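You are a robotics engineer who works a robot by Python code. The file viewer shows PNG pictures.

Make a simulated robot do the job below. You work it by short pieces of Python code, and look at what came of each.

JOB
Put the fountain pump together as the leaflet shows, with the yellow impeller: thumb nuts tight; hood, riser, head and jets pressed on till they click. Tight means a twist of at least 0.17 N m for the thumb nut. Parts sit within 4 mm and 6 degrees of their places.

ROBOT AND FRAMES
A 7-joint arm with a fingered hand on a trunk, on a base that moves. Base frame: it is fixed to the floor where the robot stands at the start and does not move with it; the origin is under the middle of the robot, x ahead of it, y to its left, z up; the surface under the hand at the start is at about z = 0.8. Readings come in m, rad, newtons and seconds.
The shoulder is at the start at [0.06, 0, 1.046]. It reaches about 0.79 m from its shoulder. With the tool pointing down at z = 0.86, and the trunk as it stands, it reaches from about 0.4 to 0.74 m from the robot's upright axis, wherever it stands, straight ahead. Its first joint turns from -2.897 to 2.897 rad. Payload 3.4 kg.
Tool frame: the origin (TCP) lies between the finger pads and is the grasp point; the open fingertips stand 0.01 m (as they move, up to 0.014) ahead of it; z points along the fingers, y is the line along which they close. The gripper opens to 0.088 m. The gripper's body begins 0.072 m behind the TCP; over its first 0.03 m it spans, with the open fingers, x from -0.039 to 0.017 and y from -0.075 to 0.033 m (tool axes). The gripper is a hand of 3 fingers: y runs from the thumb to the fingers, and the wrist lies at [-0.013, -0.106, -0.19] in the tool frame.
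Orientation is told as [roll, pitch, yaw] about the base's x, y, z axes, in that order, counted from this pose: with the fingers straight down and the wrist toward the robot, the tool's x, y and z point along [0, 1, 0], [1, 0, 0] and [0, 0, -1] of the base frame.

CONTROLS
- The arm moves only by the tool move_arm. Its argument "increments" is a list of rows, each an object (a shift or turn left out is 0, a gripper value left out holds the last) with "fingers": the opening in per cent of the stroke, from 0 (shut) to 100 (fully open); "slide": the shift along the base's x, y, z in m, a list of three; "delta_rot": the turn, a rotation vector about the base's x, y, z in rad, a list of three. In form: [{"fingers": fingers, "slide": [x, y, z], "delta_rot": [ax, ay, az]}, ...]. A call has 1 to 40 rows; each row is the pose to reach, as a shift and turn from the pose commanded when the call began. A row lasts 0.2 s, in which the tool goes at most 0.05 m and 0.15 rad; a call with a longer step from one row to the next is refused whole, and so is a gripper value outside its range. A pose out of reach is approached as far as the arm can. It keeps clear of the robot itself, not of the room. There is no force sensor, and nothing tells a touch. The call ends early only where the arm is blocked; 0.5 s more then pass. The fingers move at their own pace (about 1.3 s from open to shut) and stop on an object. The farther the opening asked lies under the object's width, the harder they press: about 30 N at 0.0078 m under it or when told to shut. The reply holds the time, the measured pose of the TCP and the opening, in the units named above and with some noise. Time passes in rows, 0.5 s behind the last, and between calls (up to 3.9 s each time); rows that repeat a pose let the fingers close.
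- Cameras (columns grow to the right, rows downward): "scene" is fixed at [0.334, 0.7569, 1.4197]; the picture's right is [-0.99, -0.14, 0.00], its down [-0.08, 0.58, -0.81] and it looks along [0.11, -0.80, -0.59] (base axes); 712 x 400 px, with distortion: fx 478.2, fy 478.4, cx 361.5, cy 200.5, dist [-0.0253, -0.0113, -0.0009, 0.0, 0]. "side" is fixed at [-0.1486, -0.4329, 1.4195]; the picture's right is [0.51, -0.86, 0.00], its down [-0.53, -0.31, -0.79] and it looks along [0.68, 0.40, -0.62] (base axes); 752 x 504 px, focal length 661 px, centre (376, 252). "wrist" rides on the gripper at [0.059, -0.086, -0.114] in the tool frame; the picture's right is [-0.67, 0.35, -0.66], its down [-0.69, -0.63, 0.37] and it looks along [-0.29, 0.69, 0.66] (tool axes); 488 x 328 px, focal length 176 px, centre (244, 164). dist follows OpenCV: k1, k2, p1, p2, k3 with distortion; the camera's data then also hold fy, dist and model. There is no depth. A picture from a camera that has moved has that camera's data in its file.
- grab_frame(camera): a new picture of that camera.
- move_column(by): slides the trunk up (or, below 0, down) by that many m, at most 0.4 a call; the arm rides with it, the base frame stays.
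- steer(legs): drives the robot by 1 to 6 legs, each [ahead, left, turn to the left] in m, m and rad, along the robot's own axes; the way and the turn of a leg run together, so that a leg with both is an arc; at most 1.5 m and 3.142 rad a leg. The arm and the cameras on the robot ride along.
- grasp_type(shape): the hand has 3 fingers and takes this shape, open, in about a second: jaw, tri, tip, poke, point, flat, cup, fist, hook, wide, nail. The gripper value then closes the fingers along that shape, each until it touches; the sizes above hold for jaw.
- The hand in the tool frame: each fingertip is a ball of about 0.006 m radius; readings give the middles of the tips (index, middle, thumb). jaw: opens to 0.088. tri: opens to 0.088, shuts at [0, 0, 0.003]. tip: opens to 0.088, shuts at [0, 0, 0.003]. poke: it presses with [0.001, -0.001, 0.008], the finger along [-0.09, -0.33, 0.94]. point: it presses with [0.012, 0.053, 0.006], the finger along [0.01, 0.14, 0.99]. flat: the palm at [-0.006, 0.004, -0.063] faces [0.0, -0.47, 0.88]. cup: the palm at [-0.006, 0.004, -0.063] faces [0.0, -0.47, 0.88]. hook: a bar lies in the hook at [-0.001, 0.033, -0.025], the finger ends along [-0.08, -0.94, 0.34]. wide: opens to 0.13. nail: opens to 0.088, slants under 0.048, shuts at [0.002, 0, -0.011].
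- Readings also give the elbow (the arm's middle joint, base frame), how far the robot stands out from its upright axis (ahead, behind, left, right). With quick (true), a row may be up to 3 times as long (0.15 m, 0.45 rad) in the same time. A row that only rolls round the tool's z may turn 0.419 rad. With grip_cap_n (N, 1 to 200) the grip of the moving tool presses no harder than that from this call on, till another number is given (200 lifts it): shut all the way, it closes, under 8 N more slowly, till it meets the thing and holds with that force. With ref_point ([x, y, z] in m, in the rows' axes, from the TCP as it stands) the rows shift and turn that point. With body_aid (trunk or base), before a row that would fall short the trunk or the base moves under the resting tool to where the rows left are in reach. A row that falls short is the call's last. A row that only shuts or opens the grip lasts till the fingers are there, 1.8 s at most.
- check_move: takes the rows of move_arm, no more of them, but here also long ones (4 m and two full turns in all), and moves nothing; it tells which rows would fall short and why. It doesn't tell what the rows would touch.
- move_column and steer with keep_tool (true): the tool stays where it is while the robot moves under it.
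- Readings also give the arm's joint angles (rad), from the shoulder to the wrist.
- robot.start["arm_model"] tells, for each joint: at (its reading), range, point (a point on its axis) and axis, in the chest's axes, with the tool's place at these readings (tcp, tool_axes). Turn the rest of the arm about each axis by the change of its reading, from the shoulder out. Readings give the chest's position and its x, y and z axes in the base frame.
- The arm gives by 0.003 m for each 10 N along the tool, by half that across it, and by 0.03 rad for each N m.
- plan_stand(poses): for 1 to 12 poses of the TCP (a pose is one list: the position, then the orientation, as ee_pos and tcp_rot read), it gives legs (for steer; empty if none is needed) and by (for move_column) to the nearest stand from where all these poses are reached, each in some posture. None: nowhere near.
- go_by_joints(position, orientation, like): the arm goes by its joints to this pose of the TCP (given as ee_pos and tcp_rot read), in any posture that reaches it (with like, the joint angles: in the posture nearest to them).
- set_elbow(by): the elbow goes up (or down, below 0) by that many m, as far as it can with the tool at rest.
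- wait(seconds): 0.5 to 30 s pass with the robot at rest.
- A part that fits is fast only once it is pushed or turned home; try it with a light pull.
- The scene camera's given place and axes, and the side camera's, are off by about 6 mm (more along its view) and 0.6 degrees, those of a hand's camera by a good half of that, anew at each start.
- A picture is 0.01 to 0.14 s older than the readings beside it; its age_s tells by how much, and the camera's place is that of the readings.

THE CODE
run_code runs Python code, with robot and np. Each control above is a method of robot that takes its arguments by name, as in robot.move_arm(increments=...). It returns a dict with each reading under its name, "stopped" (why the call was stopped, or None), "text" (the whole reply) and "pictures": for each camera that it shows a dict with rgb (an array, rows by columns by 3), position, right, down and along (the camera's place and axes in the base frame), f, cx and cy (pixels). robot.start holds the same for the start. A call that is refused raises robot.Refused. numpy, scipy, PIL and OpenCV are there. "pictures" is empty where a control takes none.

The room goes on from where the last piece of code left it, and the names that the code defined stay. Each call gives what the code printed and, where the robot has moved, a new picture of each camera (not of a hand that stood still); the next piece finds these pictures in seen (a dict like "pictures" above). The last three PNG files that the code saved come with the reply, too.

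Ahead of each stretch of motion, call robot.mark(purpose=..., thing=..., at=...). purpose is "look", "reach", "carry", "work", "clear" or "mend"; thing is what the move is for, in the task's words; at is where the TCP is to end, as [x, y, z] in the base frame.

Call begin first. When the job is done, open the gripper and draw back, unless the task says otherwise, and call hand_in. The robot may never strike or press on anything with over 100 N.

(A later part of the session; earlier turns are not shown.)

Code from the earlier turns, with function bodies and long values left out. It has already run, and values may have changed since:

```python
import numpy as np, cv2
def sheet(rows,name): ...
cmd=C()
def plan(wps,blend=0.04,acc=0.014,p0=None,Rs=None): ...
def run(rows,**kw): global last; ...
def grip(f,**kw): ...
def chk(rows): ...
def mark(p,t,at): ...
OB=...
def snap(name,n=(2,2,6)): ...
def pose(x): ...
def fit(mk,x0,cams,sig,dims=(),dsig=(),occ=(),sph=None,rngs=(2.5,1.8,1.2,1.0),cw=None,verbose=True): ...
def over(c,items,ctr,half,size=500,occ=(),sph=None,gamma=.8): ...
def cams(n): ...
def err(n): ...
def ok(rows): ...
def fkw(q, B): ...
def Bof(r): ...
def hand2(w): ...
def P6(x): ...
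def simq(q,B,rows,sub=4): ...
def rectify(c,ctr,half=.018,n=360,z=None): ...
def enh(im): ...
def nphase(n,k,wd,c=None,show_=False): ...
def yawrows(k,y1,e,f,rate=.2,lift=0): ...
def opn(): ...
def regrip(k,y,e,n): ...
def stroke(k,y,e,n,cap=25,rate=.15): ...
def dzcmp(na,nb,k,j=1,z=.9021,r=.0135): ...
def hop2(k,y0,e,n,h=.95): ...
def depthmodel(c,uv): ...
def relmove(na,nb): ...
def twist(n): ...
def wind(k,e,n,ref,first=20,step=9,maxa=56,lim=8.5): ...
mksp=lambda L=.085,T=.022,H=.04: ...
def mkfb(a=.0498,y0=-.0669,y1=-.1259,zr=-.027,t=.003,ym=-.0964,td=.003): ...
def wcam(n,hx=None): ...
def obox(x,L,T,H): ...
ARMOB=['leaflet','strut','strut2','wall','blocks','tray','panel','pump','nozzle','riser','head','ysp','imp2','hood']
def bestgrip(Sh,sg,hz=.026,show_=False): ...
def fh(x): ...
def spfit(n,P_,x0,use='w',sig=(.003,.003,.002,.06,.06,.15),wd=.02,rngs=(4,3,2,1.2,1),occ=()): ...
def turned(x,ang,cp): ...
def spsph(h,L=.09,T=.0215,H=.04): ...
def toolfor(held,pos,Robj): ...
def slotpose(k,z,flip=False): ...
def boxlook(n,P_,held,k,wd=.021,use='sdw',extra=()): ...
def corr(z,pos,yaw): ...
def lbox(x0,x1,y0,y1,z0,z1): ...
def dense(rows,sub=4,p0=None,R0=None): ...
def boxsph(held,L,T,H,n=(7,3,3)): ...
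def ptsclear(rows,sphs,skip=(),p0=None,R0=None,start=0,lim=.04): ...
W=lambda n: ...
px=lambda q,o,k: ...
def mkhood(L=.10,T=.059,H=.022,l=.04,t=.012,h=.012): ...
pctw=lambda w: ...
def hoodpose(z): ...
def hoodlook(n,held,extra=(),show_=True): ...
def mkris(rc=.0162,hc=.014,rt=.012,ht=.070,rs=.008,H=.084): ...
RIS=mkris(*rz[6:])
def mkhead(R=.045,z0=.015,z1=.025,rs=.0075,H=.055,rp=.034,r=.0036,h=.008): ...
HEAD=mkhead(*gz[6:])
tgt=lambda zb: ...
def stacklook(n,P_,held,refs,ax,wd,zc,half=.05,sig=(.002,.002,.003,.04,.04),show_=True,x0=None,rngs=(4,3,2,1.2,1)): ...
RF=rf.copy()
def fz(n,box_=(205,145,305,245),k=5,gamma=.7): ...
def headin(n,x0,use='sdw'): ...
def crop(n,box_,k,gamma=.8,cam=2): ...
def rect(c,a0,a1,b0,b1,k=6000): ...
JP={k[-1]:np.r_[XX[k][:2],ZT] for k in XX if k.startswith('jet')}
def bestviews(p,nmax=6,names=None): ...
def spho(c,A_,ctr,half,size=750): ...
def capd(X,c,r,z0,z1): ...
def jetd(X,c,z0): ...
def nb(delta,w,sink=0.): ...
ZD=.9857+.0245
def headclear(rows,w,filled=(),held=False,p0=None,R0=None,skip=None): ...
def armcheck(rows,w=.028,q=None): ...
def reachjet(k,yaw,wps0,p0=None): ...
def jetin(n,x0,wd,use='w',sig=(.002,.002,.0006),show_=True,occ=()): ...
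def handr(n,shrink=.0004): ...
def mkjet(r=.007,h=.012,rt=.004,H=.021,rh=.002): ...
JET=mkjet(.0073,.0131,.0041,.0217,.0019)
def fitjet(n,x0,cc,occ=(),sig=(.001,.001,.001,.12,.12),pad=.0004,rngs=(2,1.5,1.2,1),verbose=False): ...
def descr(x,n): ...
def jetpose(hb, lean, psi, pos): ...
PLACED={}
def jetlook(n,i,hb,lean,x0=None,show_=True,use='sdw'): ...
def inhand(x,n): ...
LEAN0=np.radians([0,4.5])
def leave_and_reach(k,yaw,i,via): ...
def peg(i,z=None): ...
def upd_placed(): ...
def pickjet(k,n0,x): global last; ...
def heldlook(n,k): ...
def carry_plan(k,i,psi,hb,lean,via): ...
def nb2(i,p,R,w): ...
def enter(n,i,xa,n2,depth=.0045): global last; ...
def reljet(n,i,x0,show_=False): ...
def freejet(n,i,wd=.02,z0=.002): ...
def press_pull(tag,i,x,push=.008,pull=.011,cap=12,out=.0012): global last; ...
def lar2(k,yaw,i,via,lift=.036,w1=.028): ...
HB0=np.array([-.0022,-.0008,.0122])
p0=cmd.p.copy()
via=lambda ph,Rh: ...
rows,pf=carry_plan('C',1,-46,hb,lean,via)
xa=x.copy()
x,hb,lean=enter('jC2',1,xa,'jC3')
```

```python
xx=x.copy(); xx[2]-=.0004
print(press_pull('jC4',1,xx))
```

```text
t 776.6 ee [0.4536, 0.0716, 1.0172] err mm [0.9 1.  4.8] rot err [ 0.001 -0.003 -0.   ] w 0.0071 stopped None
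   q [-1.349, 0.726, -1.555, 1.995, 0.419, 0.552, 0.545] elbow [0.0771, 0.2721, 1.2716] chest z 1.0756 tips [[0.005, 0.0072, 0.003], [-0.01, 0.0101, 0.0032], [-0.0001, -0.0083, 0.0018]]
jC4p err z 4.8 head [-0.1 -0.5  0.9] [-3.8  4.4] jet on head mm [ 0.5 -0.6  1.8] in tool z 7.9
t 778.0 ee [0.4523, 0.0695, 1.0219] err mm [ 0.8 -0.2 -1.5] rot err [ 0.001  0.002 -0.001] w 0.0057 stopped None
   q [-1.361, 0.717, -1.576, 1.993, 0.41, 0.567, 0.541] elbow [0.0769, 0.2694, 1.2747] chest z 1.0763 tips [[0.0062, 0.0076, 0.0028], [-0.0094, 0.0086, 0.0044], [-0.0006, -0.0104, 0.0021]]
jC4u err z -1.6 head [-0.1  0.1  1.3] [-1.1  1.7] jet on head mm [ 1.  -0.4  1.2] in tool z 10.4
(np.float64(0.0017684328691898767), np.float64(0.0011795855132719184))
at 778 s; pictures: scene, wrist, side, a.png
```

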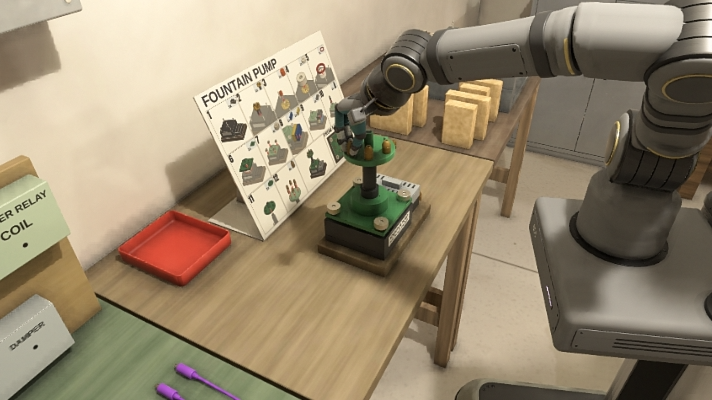

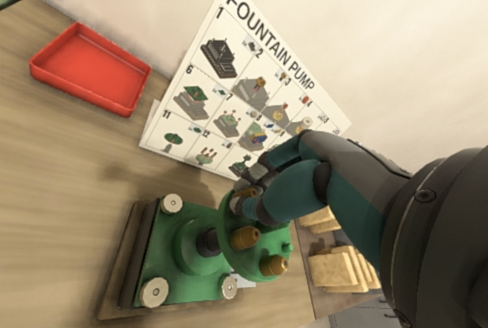

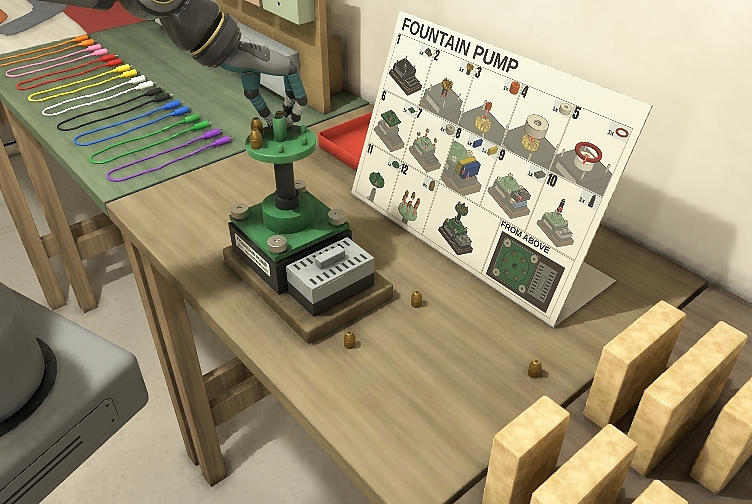

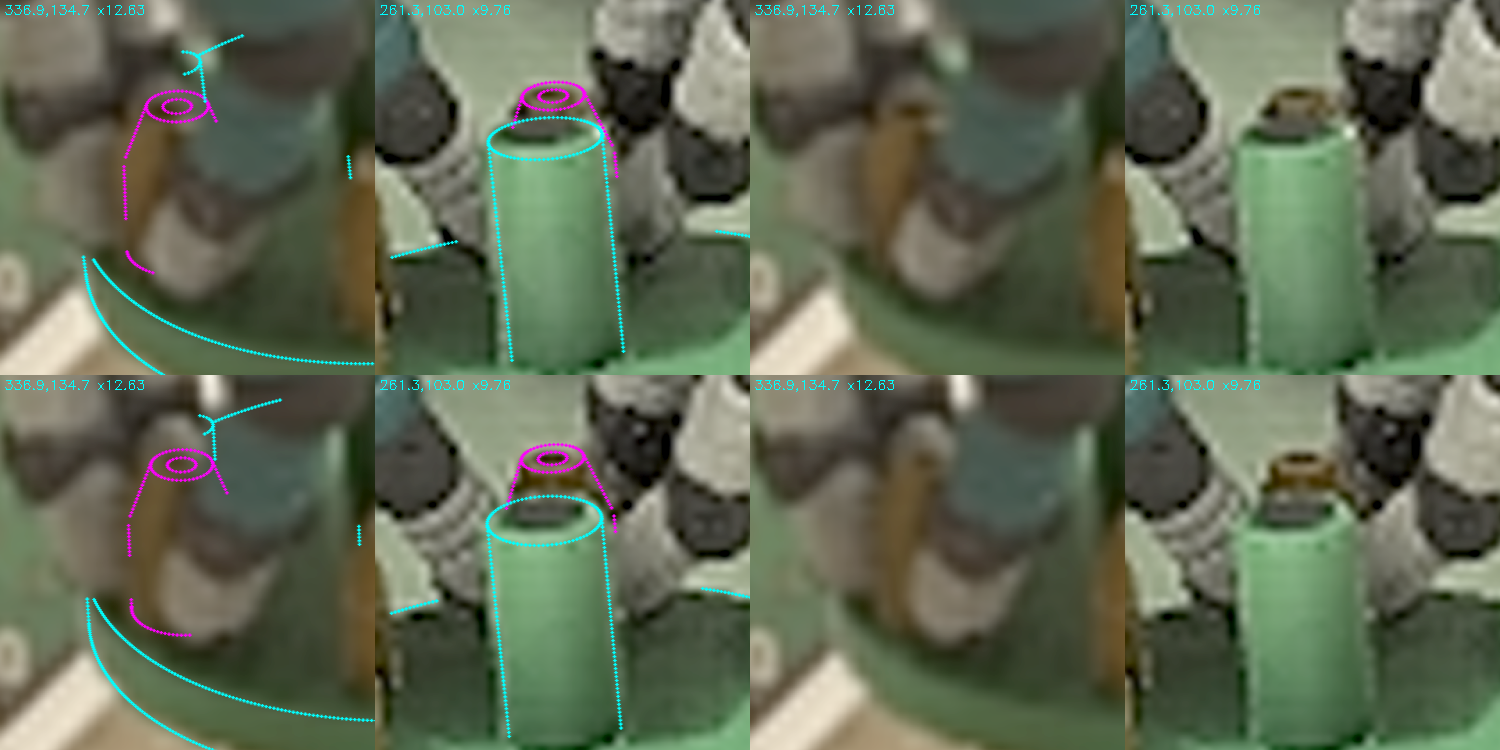

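```python
mark('work','jet',cmd.p+[0,0,.0025])
last=run([(cmd.p+[0,0,.0025],cmd.R,None)])
snap('jC5',n=(6,8,4)); g,xp,h2,i2=reljet('jC5',1,np.r_[peg(1,ZD+.002),0,0,0])
s,d,w=cams('jC5')
sheet([[over(c,[(HEAD,g),(RIS,RF)]+[(JET,xp)],[.423,.0454,1.0],.06,size=700,gamma=.7,sph=handr('jC5',-.0004)) for c in (s,d)]],'b.png')
sheet([i2],'a.png')
```

```text
t 778.6 ee [0.4509, 0.0688, 1.0236] err mm [-0.6 -0.9 -2.3] rot err [ 0.001  0.002 -0.001] w 0.0051 stopped None
   q [-1.368, 0.717, -1.583, 1.993, 0.407, 0.572, 0.541] elbow [0.0752, 0.2677, 1.2726] chest z 1.0763 tips [[0.0062, 0.0076, 0.0028], [-0.0094, 0.0086, 0.0044], [-0.0006, -0.0104, 0.0021]]
jC5 err z -1.8 head [-0.  -0.1  1.4] [-0.5 -0.1] jet on head mm [1.1 0.2 1.1] in tool z 11.5
at 779 s; pictures: scene, wrist, side, b.png, a.png
```

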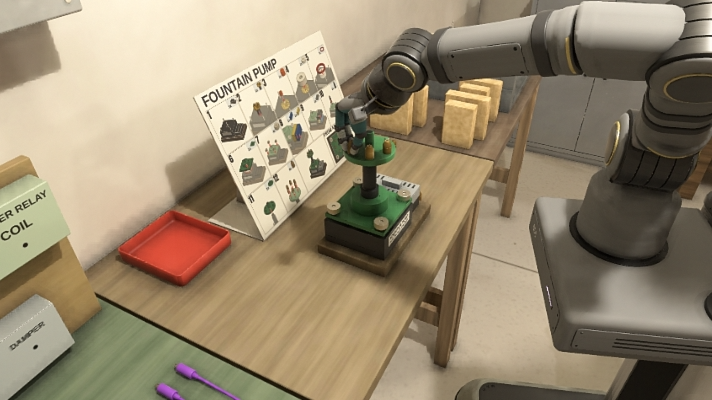

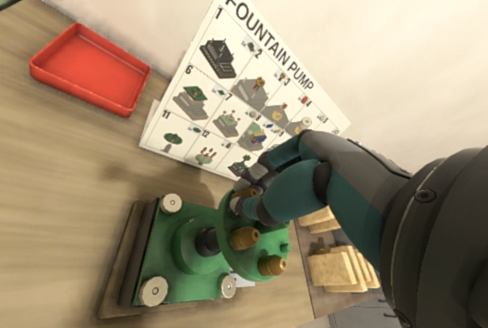

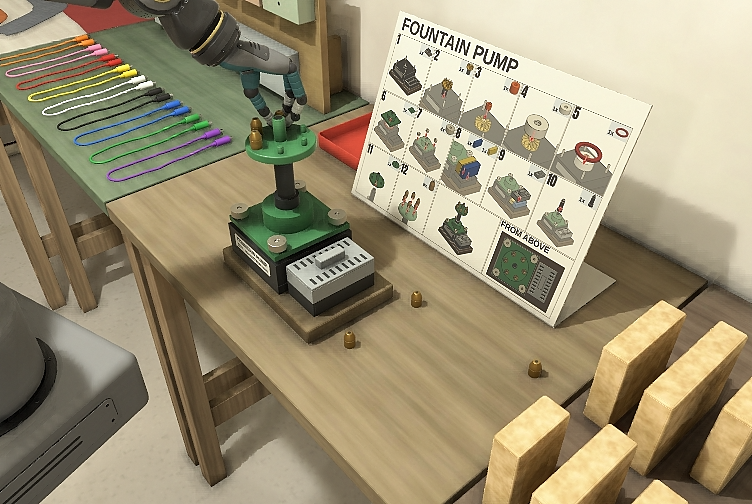

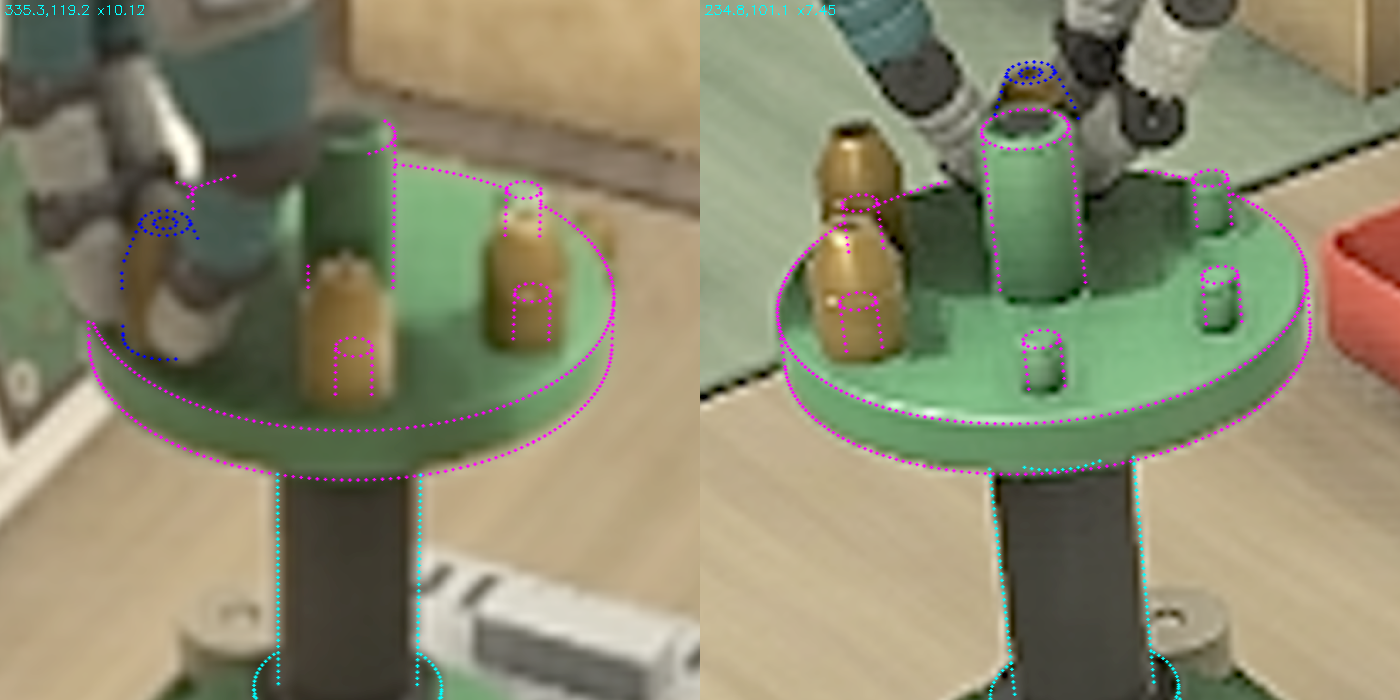

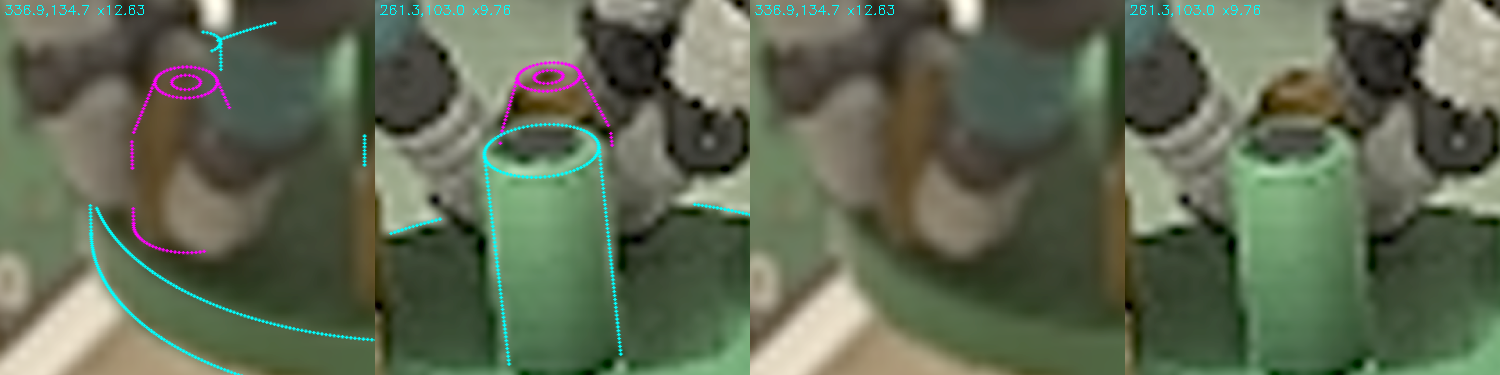

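```python
mark('clear','jet',cmd.p+[0,0,.038])
last=grip(pctw(.021))
snap('jC6',n=(6,8,4)); print((err('jC6')*1e3).round(1)); g,xf=freejet('jC6',1)
```

```text
t 779.8 ee [0.4507, 0.0701, 1.0249] err mm [-0.8  0.4 -1. ] rot err [-0.001  0.001  0.001] w 0.0205 stopped None
   q [-1.37, 0.717, -1.585, 1.99, 0.407, 0.574, 0.541] elbow [0.0752, 0.2677, 1.2726] chest z 1.0764 tips [[0.0055, 0.0159, 0.0026], [-0.0095, 0.0166, 0.003], [0.0003, -0.0168, 0.0028]]
[-0.5  1.2 -0.2]
cam [-0.1  0.   1.4 -0.1 -1.5 -1. ] n 429 med px 0.26
jC6 head [-0.2 -0.2  1.5] [-0.4 -0.4] jet on head mm [1.1 0.1 1.4] [ 0.4 -2.3] ('bottom', array([-3.6,  1.8, 12.6]), 'at tips', array([-3.7,  2.5,  2.7]), 'lean x,y deg', array([-0.7,  4.2]))
at 780 s; pictures: scene, wrist, side, a.png
```

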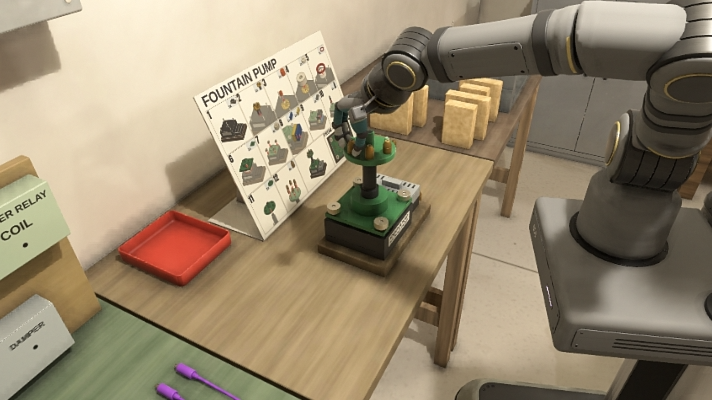

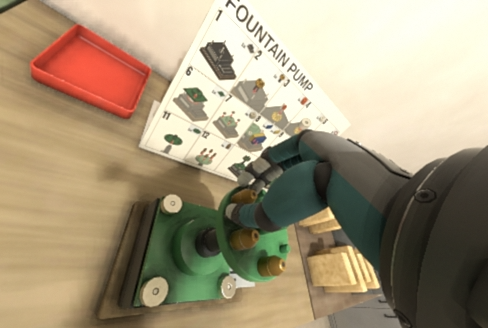

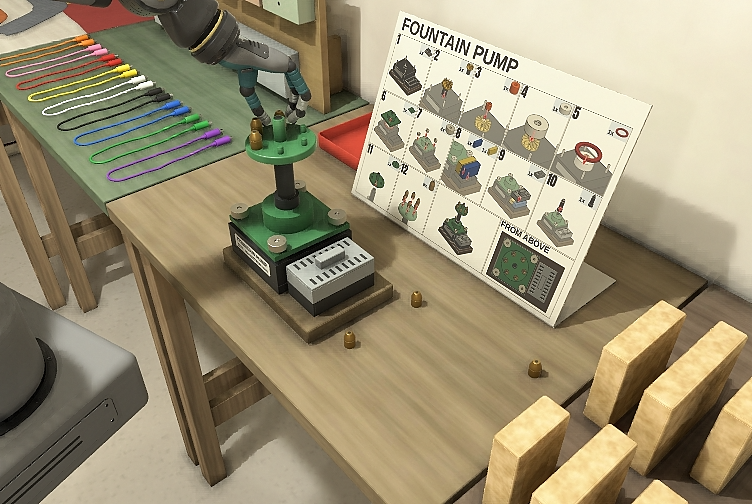

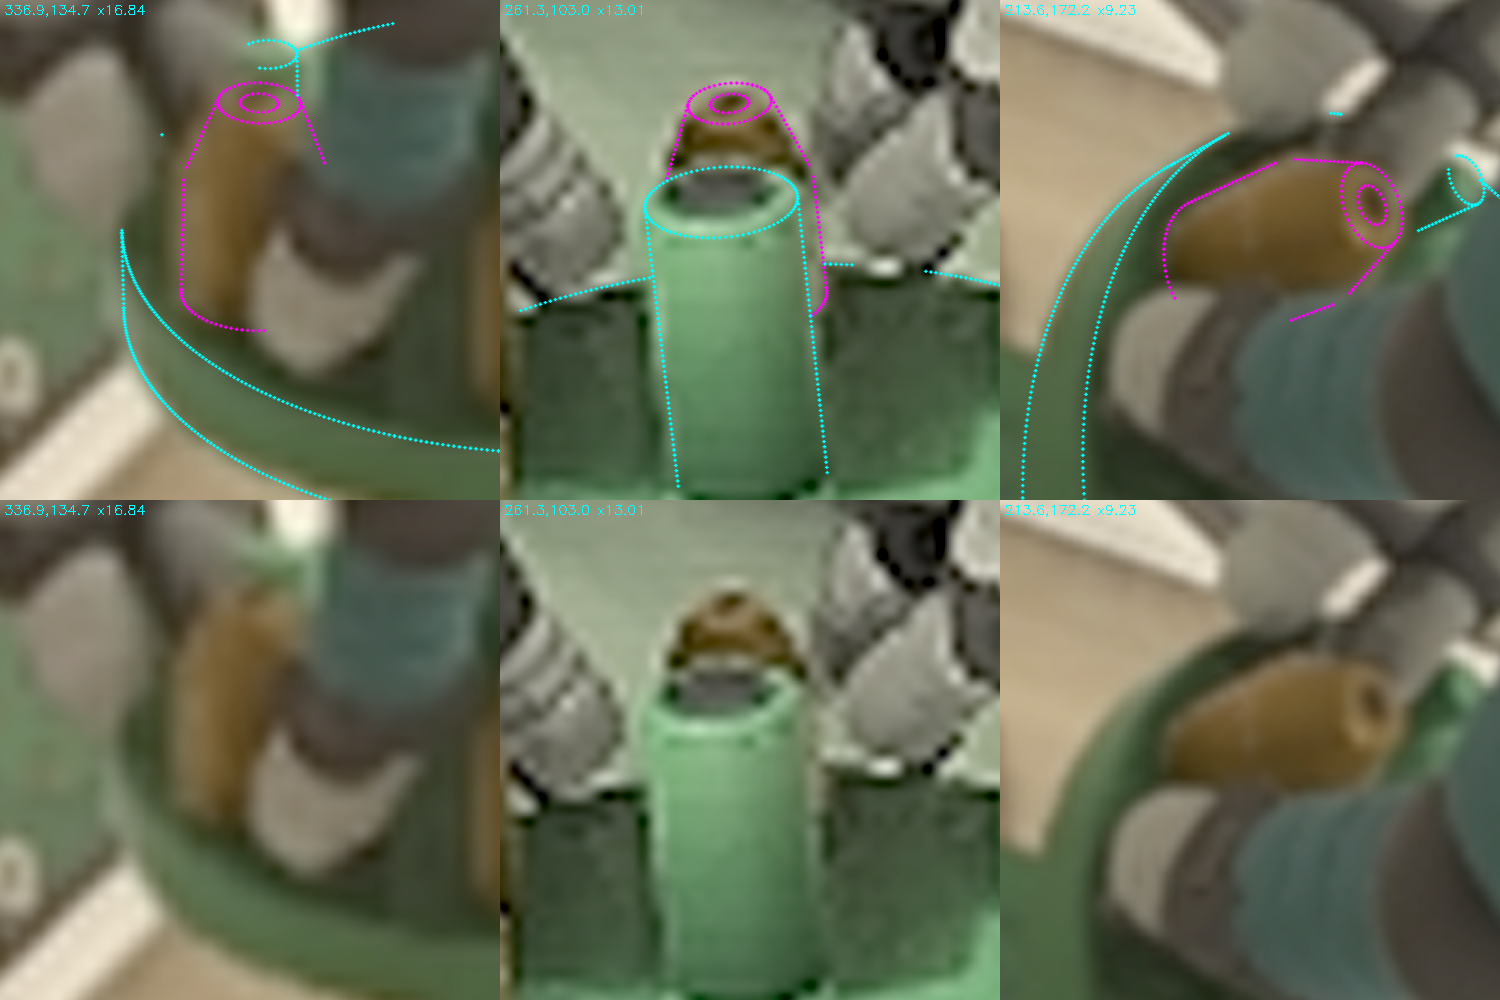

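```python
PLACED[1]=None; GF=g.copy(); upd_placed()
pr=cmd.p.copy(); print(pr)
def reachplan(k,yaw,i,via,lift=.044,w1=.028,hi=.085):
    pg,R=jetpose(HB0,LEAN0,yaw,JP[k]); pr=cmd.p.copy()
    rows=plan([dict(p=pr+[0,0,lift],b=.012,v=.02)]+via(R)+[dict(p=pg+[0,0,hi],R=R,b=.04,f=pctw(w1)),dict(p=pg+[0,0,.024],R=R,v=.02)])
    j0=next(j for j,r in enumerate(rows) if r[0][2]>pr[2]+.018)
    print(len(rows),'head',headclear(rows,.021,filled=[j for j in PLACED if j!=i],skip=i),headclear(rows[j0+1:],w1,filled=list(PLACED),p0=rows[j0][0],R0=rows[j0][1]))
    r2=rows+[(pg,R,None)]
    print(ptsclear(r2,hand2(w1),skip=('head','riser','jet'+k),lim=.03),armcheck(r2))
    return rows,pg,R
for yaw in (-8,0,8,16):
    rows,pg,R=reachplan('D',yaw,1,lambda R:[dict(p=np.array([.385,-.06,1.07]),R=R,b=.05)])
```

```text
[0.4515 0.0697 1.0259]
16 head (0.0072, 'P2', 0) (0.019, 'stem', 2)
{'table': (0.0017, 16, 24), 'board': (0.015, 16, 4), 'hood': (0.0236, 14, 7), 'fbox': (0.0245, 16, 7)} (array([-2.07, -0.58, -2.87,  2.27,  2.22,  0.4 , -2.91]), 'minj6', np.float64(0.31), {})
17 head (0.0072, 'P2', 0) (0.019, 'stem', 2)
{'table': (0.0017, 17, 24), 'board': (0.0113, 17, 4), 'hood': (0.0193, 15, 7), 'fbox': (0.0202, 17, 7)} (array([-1.9 , -0.63, -2.73,  2.22,  1.89,  0.35, -2.79]), 'minj6', np.float64(0.34), {})
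18 head (0.0072, 'P2', 0) (0.019, 'stem', 2)
{'table': (0.0017, 18, 24), 'board': (0.008, 18, 4), 'hood': (0.0154, 16, 7), 'fbox': (0.0163, 18, 7)} (array([-1.8 , -0.68, -2.65,  2.16,  1.49,  0.34, -2.57]), 'minj6', np.float64(0.34), {})
19 head (0.0072, 'P2', 0) (0.0189, 'stem', 2)
{'table': (0.0017, 19, 24), 'board': (0.0051, 19, 4), 'hood': (0.012, 18, 7), 'fbox': (0.0128, 19, 7)} (array([-1.81, -0.71, -2.67,  2.09,  1.19,  0.42, -2.39]), 'minj6', np.float64(0.42), {})
at 780 s; pictures: none, as the robot has not moved
```

```python
print(robot.start['arm_model'])
rows,pg,R=reachplan('D',0,1,lambda R:[dict(p=np.array([.385,-.06,1.07]),R=R,b=.05)])
print(chk(rows+[(pg,R,None)]))
```

```text
{'at': [0.94492, 0.15952, 0.05533, 1.66382, 0.59341, 0.96779, -1.14825], 'range': [[-2.86234, 2.86234], [-1.46608, 2.05949], [-2.56563, 2.56563], [0.03491, 2.56563], [-2.86234, 2.86234], [-2.00713, 2.00713], [-3.00197, 3.00197]], 'point': [[0.0604, -0.0001, -0.1532], [0.0605, -0.0001, 0.0003], [0.0678, -0.0101, 0.0774], [0.1062, -0.0599, 0.2519], [0.1721, -0.1414, 0.2602], [0.3011, -0.3001, 0.2074], [0.3432, -0.3001, 0.1515]], 'axis': [[-0.0005, 0.0001, -1.0], [0.8104, 0.5859, -0.0004], [0.0936, -0.1289, 0.9872], [0.7772, 0.6292, 0.0084], [0.6108, -0.7512, -0.2501], [0.7288, 0.41, 0.5484], [0.6013, -0.0001, -0.799]], 'slides': [False, False, False, False, False, False, False], 'tcp': [0.4069, -0.2874, 0.0175], 'tool_axes': [[0.0002, 1.0, 0.0], [1.0, -0.0002, -0.0007], [-0.0007, 0.0, -1.0]]}
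17 head (0.0072, 'P2', 0) (0.019, 'stem', 2)
{'table': (0.0017, 17, 24), 'board': (0.0113, 17, 4), 'hood': (0.0193, 15, 7), 'fbox': (0.0202, 17, 7)} (array([-1.9 , -0.63, -2.73,  2.22,  1.89,  0.35, -2.79]), 'minj6', np.float64(0.34), {})
every row is in reach
fingertips at the last pose, as now bent (base frame): [[0.352, -0.101, 0.811], [0.353, -0.115, 0.811], [0.319, -0.106, 0.808]]
at 780 s; pictures: scene, wrist, side
```

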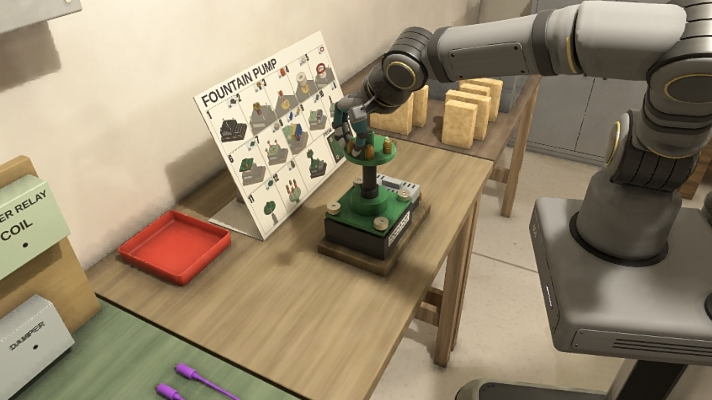

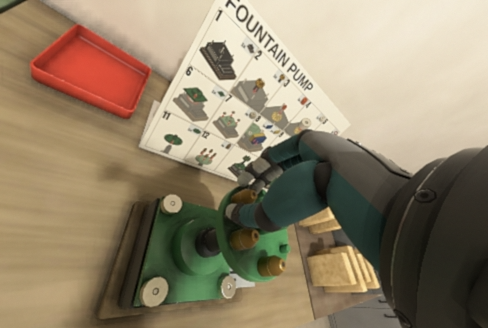

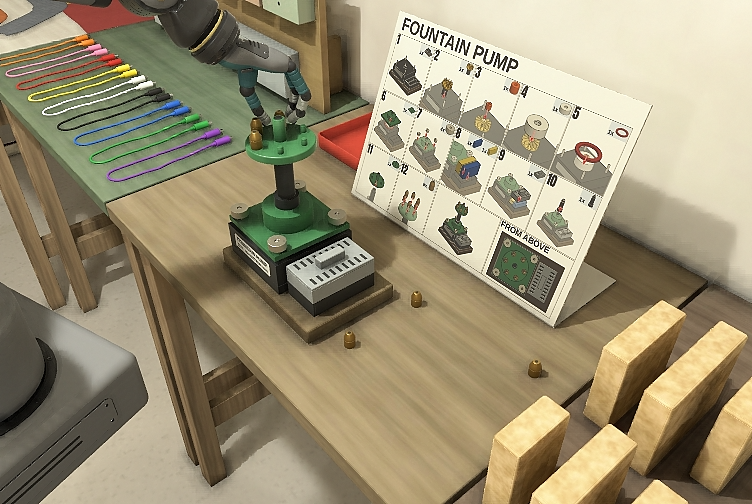

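```python
np.set_printoptions(linewidth=150)
B=Bof(last); q0=last['joint angles']
qs=simq(q0,B,rows+[(pg,R,None)],3)
for r,q_ in zip(rows+[(pg,R,None)],qs): print(r[0].round(3),q_.round(2),fkw(q_,B)[2][3].round(3))
print(last['text'])
```

```text
[0.452 0.07  1.039] [-1.39  0.71 -1.62  1.97  0.39  0.61  0.54] [0.072 0.27  1.275]
[0.452 0.07  1.058] [-1.41  0.7  -1.67  1.94  0.38  0.66  0.53] [0.068 0.268 1.279]
[0.447 0.062 1.07 ] [-1.44  0.64 -1.72  1.95  0.35  0.65  0.46] [0.061 0.256 1.289]
[0.439 0.045 1.07 ] [-1.51  0.52 -1.78  2.01  0.32  0.56  0.32] [0.05  0.231 1.307]
[0.428 0.023 1.07 ] [-1.63  0.36 -1.93  2.07  0.29  0.48  0.11] [0.036 0.193 1.325]
[0.417 0.002 1.07 ] [-1.82  0.24 -2.19  2.1   0.35  0.46 -0.17] [0.025 0.16  1.334]
[ 0.405 -0.02   1.07 ] [-1.97  0.18 -2.43  2.11  0.52  0.5  -0.55] [0.021 0.14  1.337]
[ 0.394 -0.042  1.069] [-2.01  0.13 -2.58  2.08  0.67  0.59 -0.89] [0.023 0.124 1.339]
[ 0.378 -0.066  1.043] [-2.    0.06 -2.66  2.11  0.8   0.63 -1.2 ] [0.029 0.103 1.338]
[ 0.365 -0.078  1.002] [-1.99 -0.02 -2.69  2.18  0.93  0.56 -1.42] [0.036 0.085 1.336]
[ 0.353 -0.089  0.961] [-1.96 -0.11 -2.7   2.23  1.08  0.49 -1.66] [0.045 0.061 1.332]
[ 0.344 -0.097  0.927] [-1.92 -0.21 -2.7   2.26  1.23  0.44 -1.89] [0.051 0.036 1.325]
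[ 0.338 -0.102  0.902] [-1.88 -0.3  -2.68  2.26  1.34  0.4  -2.08] [0.055 0.014 1.316]
[ 0.336 -0.104  0.882] [-1.86 -0.38 -2.67  2.26  1.45  0.37 -2.23] [ 0.058 -0.003  1.308]
[ 0.335 -0.105  0.862] [-1.84 -0.45 -2.66  2.26  1.57  0.35 -2.39] [ 0.061 -0.021  1.298]
[ 0.335 -0.105  0.845] [-1.84 -0.52 -2.66  2.25  1.68  0.33 -2.54] [ 0.065 -0.035  1.288]
[ 0.335 -0.105  0.837] [-1.85 -0.55 -2.67  2.24  1.74  0.33 -2.61] [ 0.067 -0.04   1.283]
[ 0.335 -0.105  0.813] [-1.88 -0.64 -2.71  2.22  1.89  0.34 -2.8 ] [ 0.077 -0.056  1.268]
t: 779.8
ee_pos: [0.4507, 0.0701, 1.0249]
tcp_rot: [0.021, -0.098, -0.803]
gripper_width: 0.0205
shape: wide
fingertips: [[0.0055, 0.0159, 0.0026], [-0.0095, 0.0166, 0.003], [0.0003, -0.0168, 0.0028]]
joint angles: [-1.37, 0.717, -1.585, 1.99, 0.407, 0.574, 0.541]
elbow: [0.0752, 0.2677, 1.2726]
joints allow a turn about the tool's z of: [1.92, -0.698]
trunk travel left (down, up): [-0.549, 0.041]
robot x, y, heading: [-0.0574, 0.1079, -0.002]
stands out: [0.539, 0.263, 0.267, 0.266]
chest position: [-0.0522, 0.1113, 1.0764]
chest axes: [[1.0, 0.0001, 0.0003], [-0.0001, 1.0, -0.0008], [-0.0003, 0.0008, 1.0]]
at 780 s; pictures: none, as the robot has not moved
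```

```python
print(ARMOB)
rows,pg,R=reachplan('D',-2,1,lambda R:[dict(p=np.array([.375,-.075,1.07]),R=R,b=.05)])
assert ok(rows+[(pg,R,None)])
mark('reach','jet',pg)
last=run(rows)
x=jetin('jD0',JP['D'],.028)
```

```text
['leaflet', 'strut', 'strut2', 'wall', 'blocks', 'tray', 'panel', 'pump', 'nozzle', 'imp2', 'hood', 'riser', 'head', 'board', 'hhandle', 'nut0', 'nut1', 'nut2', 'nut3', 'fbox']
17 head (0.0072, 'P2', 0) (0.019, 'stem', 2)
{'table': (0.0017, 17, 24), 'board': (0.0122, 17, 4), 'hood': (0.0204, 16, 7), 'fbox': (0.0212, 17, 7)} (array([-1.96, -0.61, -2.78,  2.23,  1.98,  0.38, -2.82]), 'minj6', np.float64(0.35), {})
t 783.6 ee [0.3344, -0.1076, 0.8371] err mm [-0.7 -2.5 -0.2] rot err [0.002 0.    0.005] w 0.0269 stopped None
   q [-1.356, -0.829, -2.145, 2.25, 0.806, -0.056, -1.897] elbow [-0.0088, -0.0968, 1.2379] chest z 1.0757 tips [[0.005, 0.0197, 0.0031], [-0.0091, 0.0198, 0.0027], [-0.0006, -0.0201, 0.0029]]
err [ 0.1 -2.4  1. ]
fit [ 0.3368 -0.1087  0.8013] tilt [-0.  0. -0.] dims [] sd mm [0.43 0.3  0.56] [0. 0. 0.] n [49]
in tool [-1.3 -1.3 37. ] prior [ 0.  -3.  37.1]
at 784 s; pictures: scene, wrist, side, a.png
```

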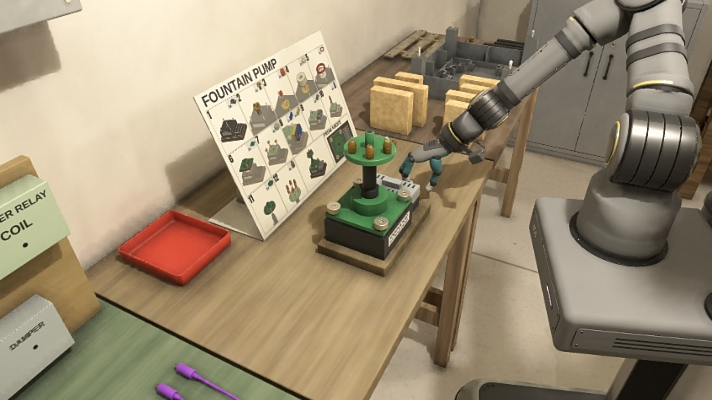

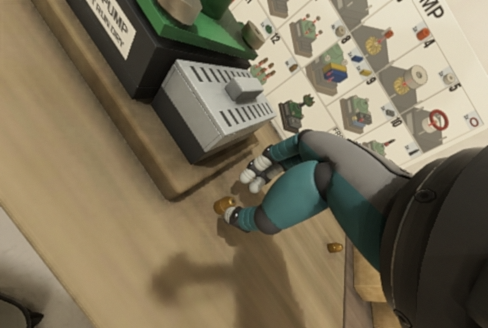

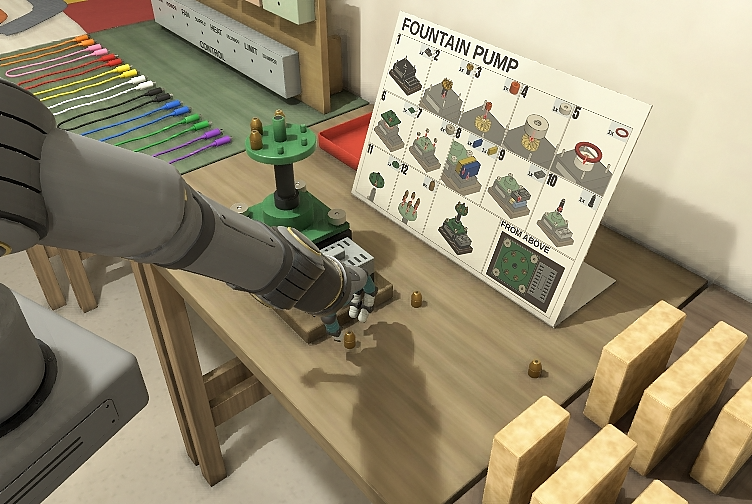

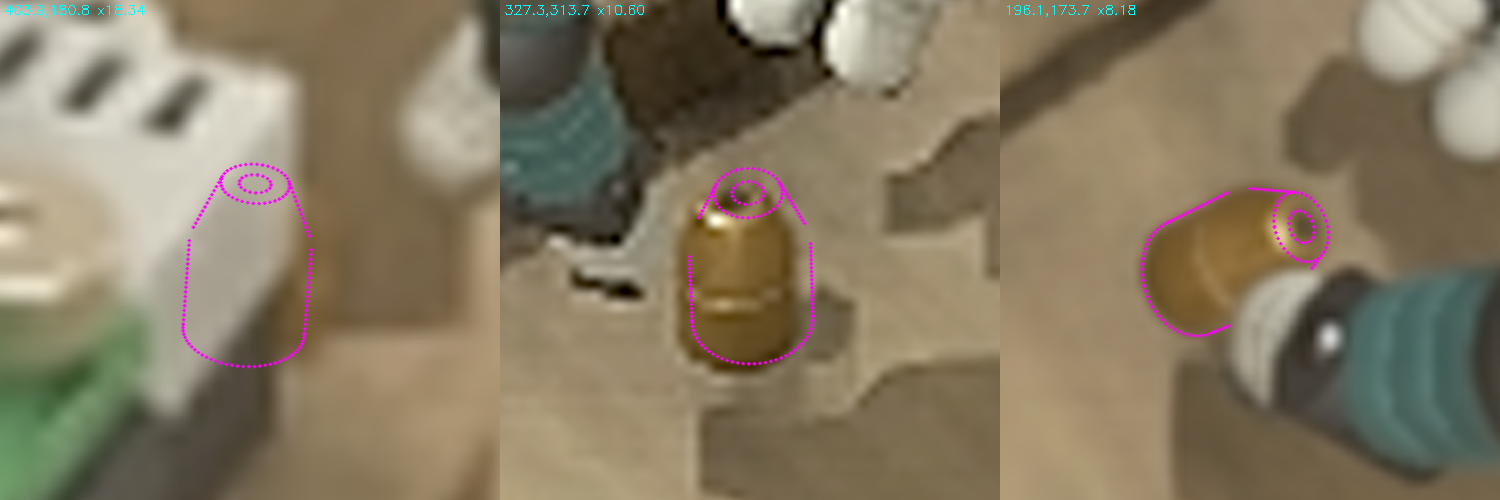

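```python
def headnow(n,img='b.png'):
    global GF
    s,d,w=cams(n); oj=[(JET,v) for v in PLACED.values()]
    g=fit(HEAD,GF,[s,d],[.002,.002,.001,.03,.03,.01],occ=oj,rngs=(2.5,1.5,1.2,1),verbose=False)
    print('head',((g[:3]-[.4230,.0454,.9858])*1e3).round(1),np.degrees(g[3:6]).round(1))
    GF=g.copy(); upd_placed(); oj=[(JET,v) for v in PLACED.values()]
    for i in PLACED:
        xx=fit(JET,PLACED[i],[s,d],[.0008,.0008,.002,.04,.04],occ=[(HEAD,g)]+[(JET,v) for j,v in PLACED.items() if j!=i],rngs=(2.5,1.8,1.2,1),verbose=False)
        p_,R_=pose(g); a=np.pi/3*i
        print(i,(((xx[:3]-p_)@R_-[.0345*np.cos(a),.0345*np.sin(a),.0245])*1e3).round(1),np.degrees(xx[3:5]).round(1))
    sheet([[over(c,[(HEAD,g)]+oj,[.423,.0454,1.01],.06,size=700,gamma=.7) for c in (s,d)]],img)
headnow('jD0')
pickjet('D','jD0',x)
x=heldlook('jD1','D')
```

```text
head [ 0.2 -0.4  1.4] [ -0.7  -0.5 -21.9]
2 [0.5 0.2 1.5] [-0.7  0. ]
3 [0.4 0.4 1.4] [-1.  -0.3]
1 [ 0.3 -0.3  1.2] [-0.6 -1.4]
t 784.7 ee [0.3353, -0.1047, 0.8121] err mm [-0.5 -1.1 -0.3] rot err [0.    0.001 0.005] w 0.0188 stopped None
   q [-1.358, -0.967, -2.161, 2.229, 0.733, -0.138, -1.923] elbow [-0.012, -0.1168, 1.2093] chest z 1.0757 tips [[0.0054, 0.016, 0.004], [-0.0091, 0.0161, 0.0044], [-0.0003, -0.0161, 0.0028]]
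TCP height 0.011
t 786.1 ee [0.3354, -0.1046, 0.8121] err mm [-0.4 -1.  -0.3] rot err [0.    0.001 0.003] w 0.0065 stopped None
   q [-1.358, -0.967, -2.161, 2.229, 0.733, -0.14, -1.922] elbow [-0.012, -0.1168, 1.2093] chest z 1.0757 tips [[0.005, 0.0069, 0.0025], [-0.0093, 0.0101, 0.0039], [0.0011, -0.009, 0.0018]]
tips circle [-3.9  0.7] 10.9
('bottom', array([-3.5,  0.2, 10.8]), 'at tips', array([-3.7,  0.9,  2.7]), 'lean x,y deg', array([-1.2,  4.9]))
at 786 s; pictures: scene, wrist, side, b.png, a.png
```

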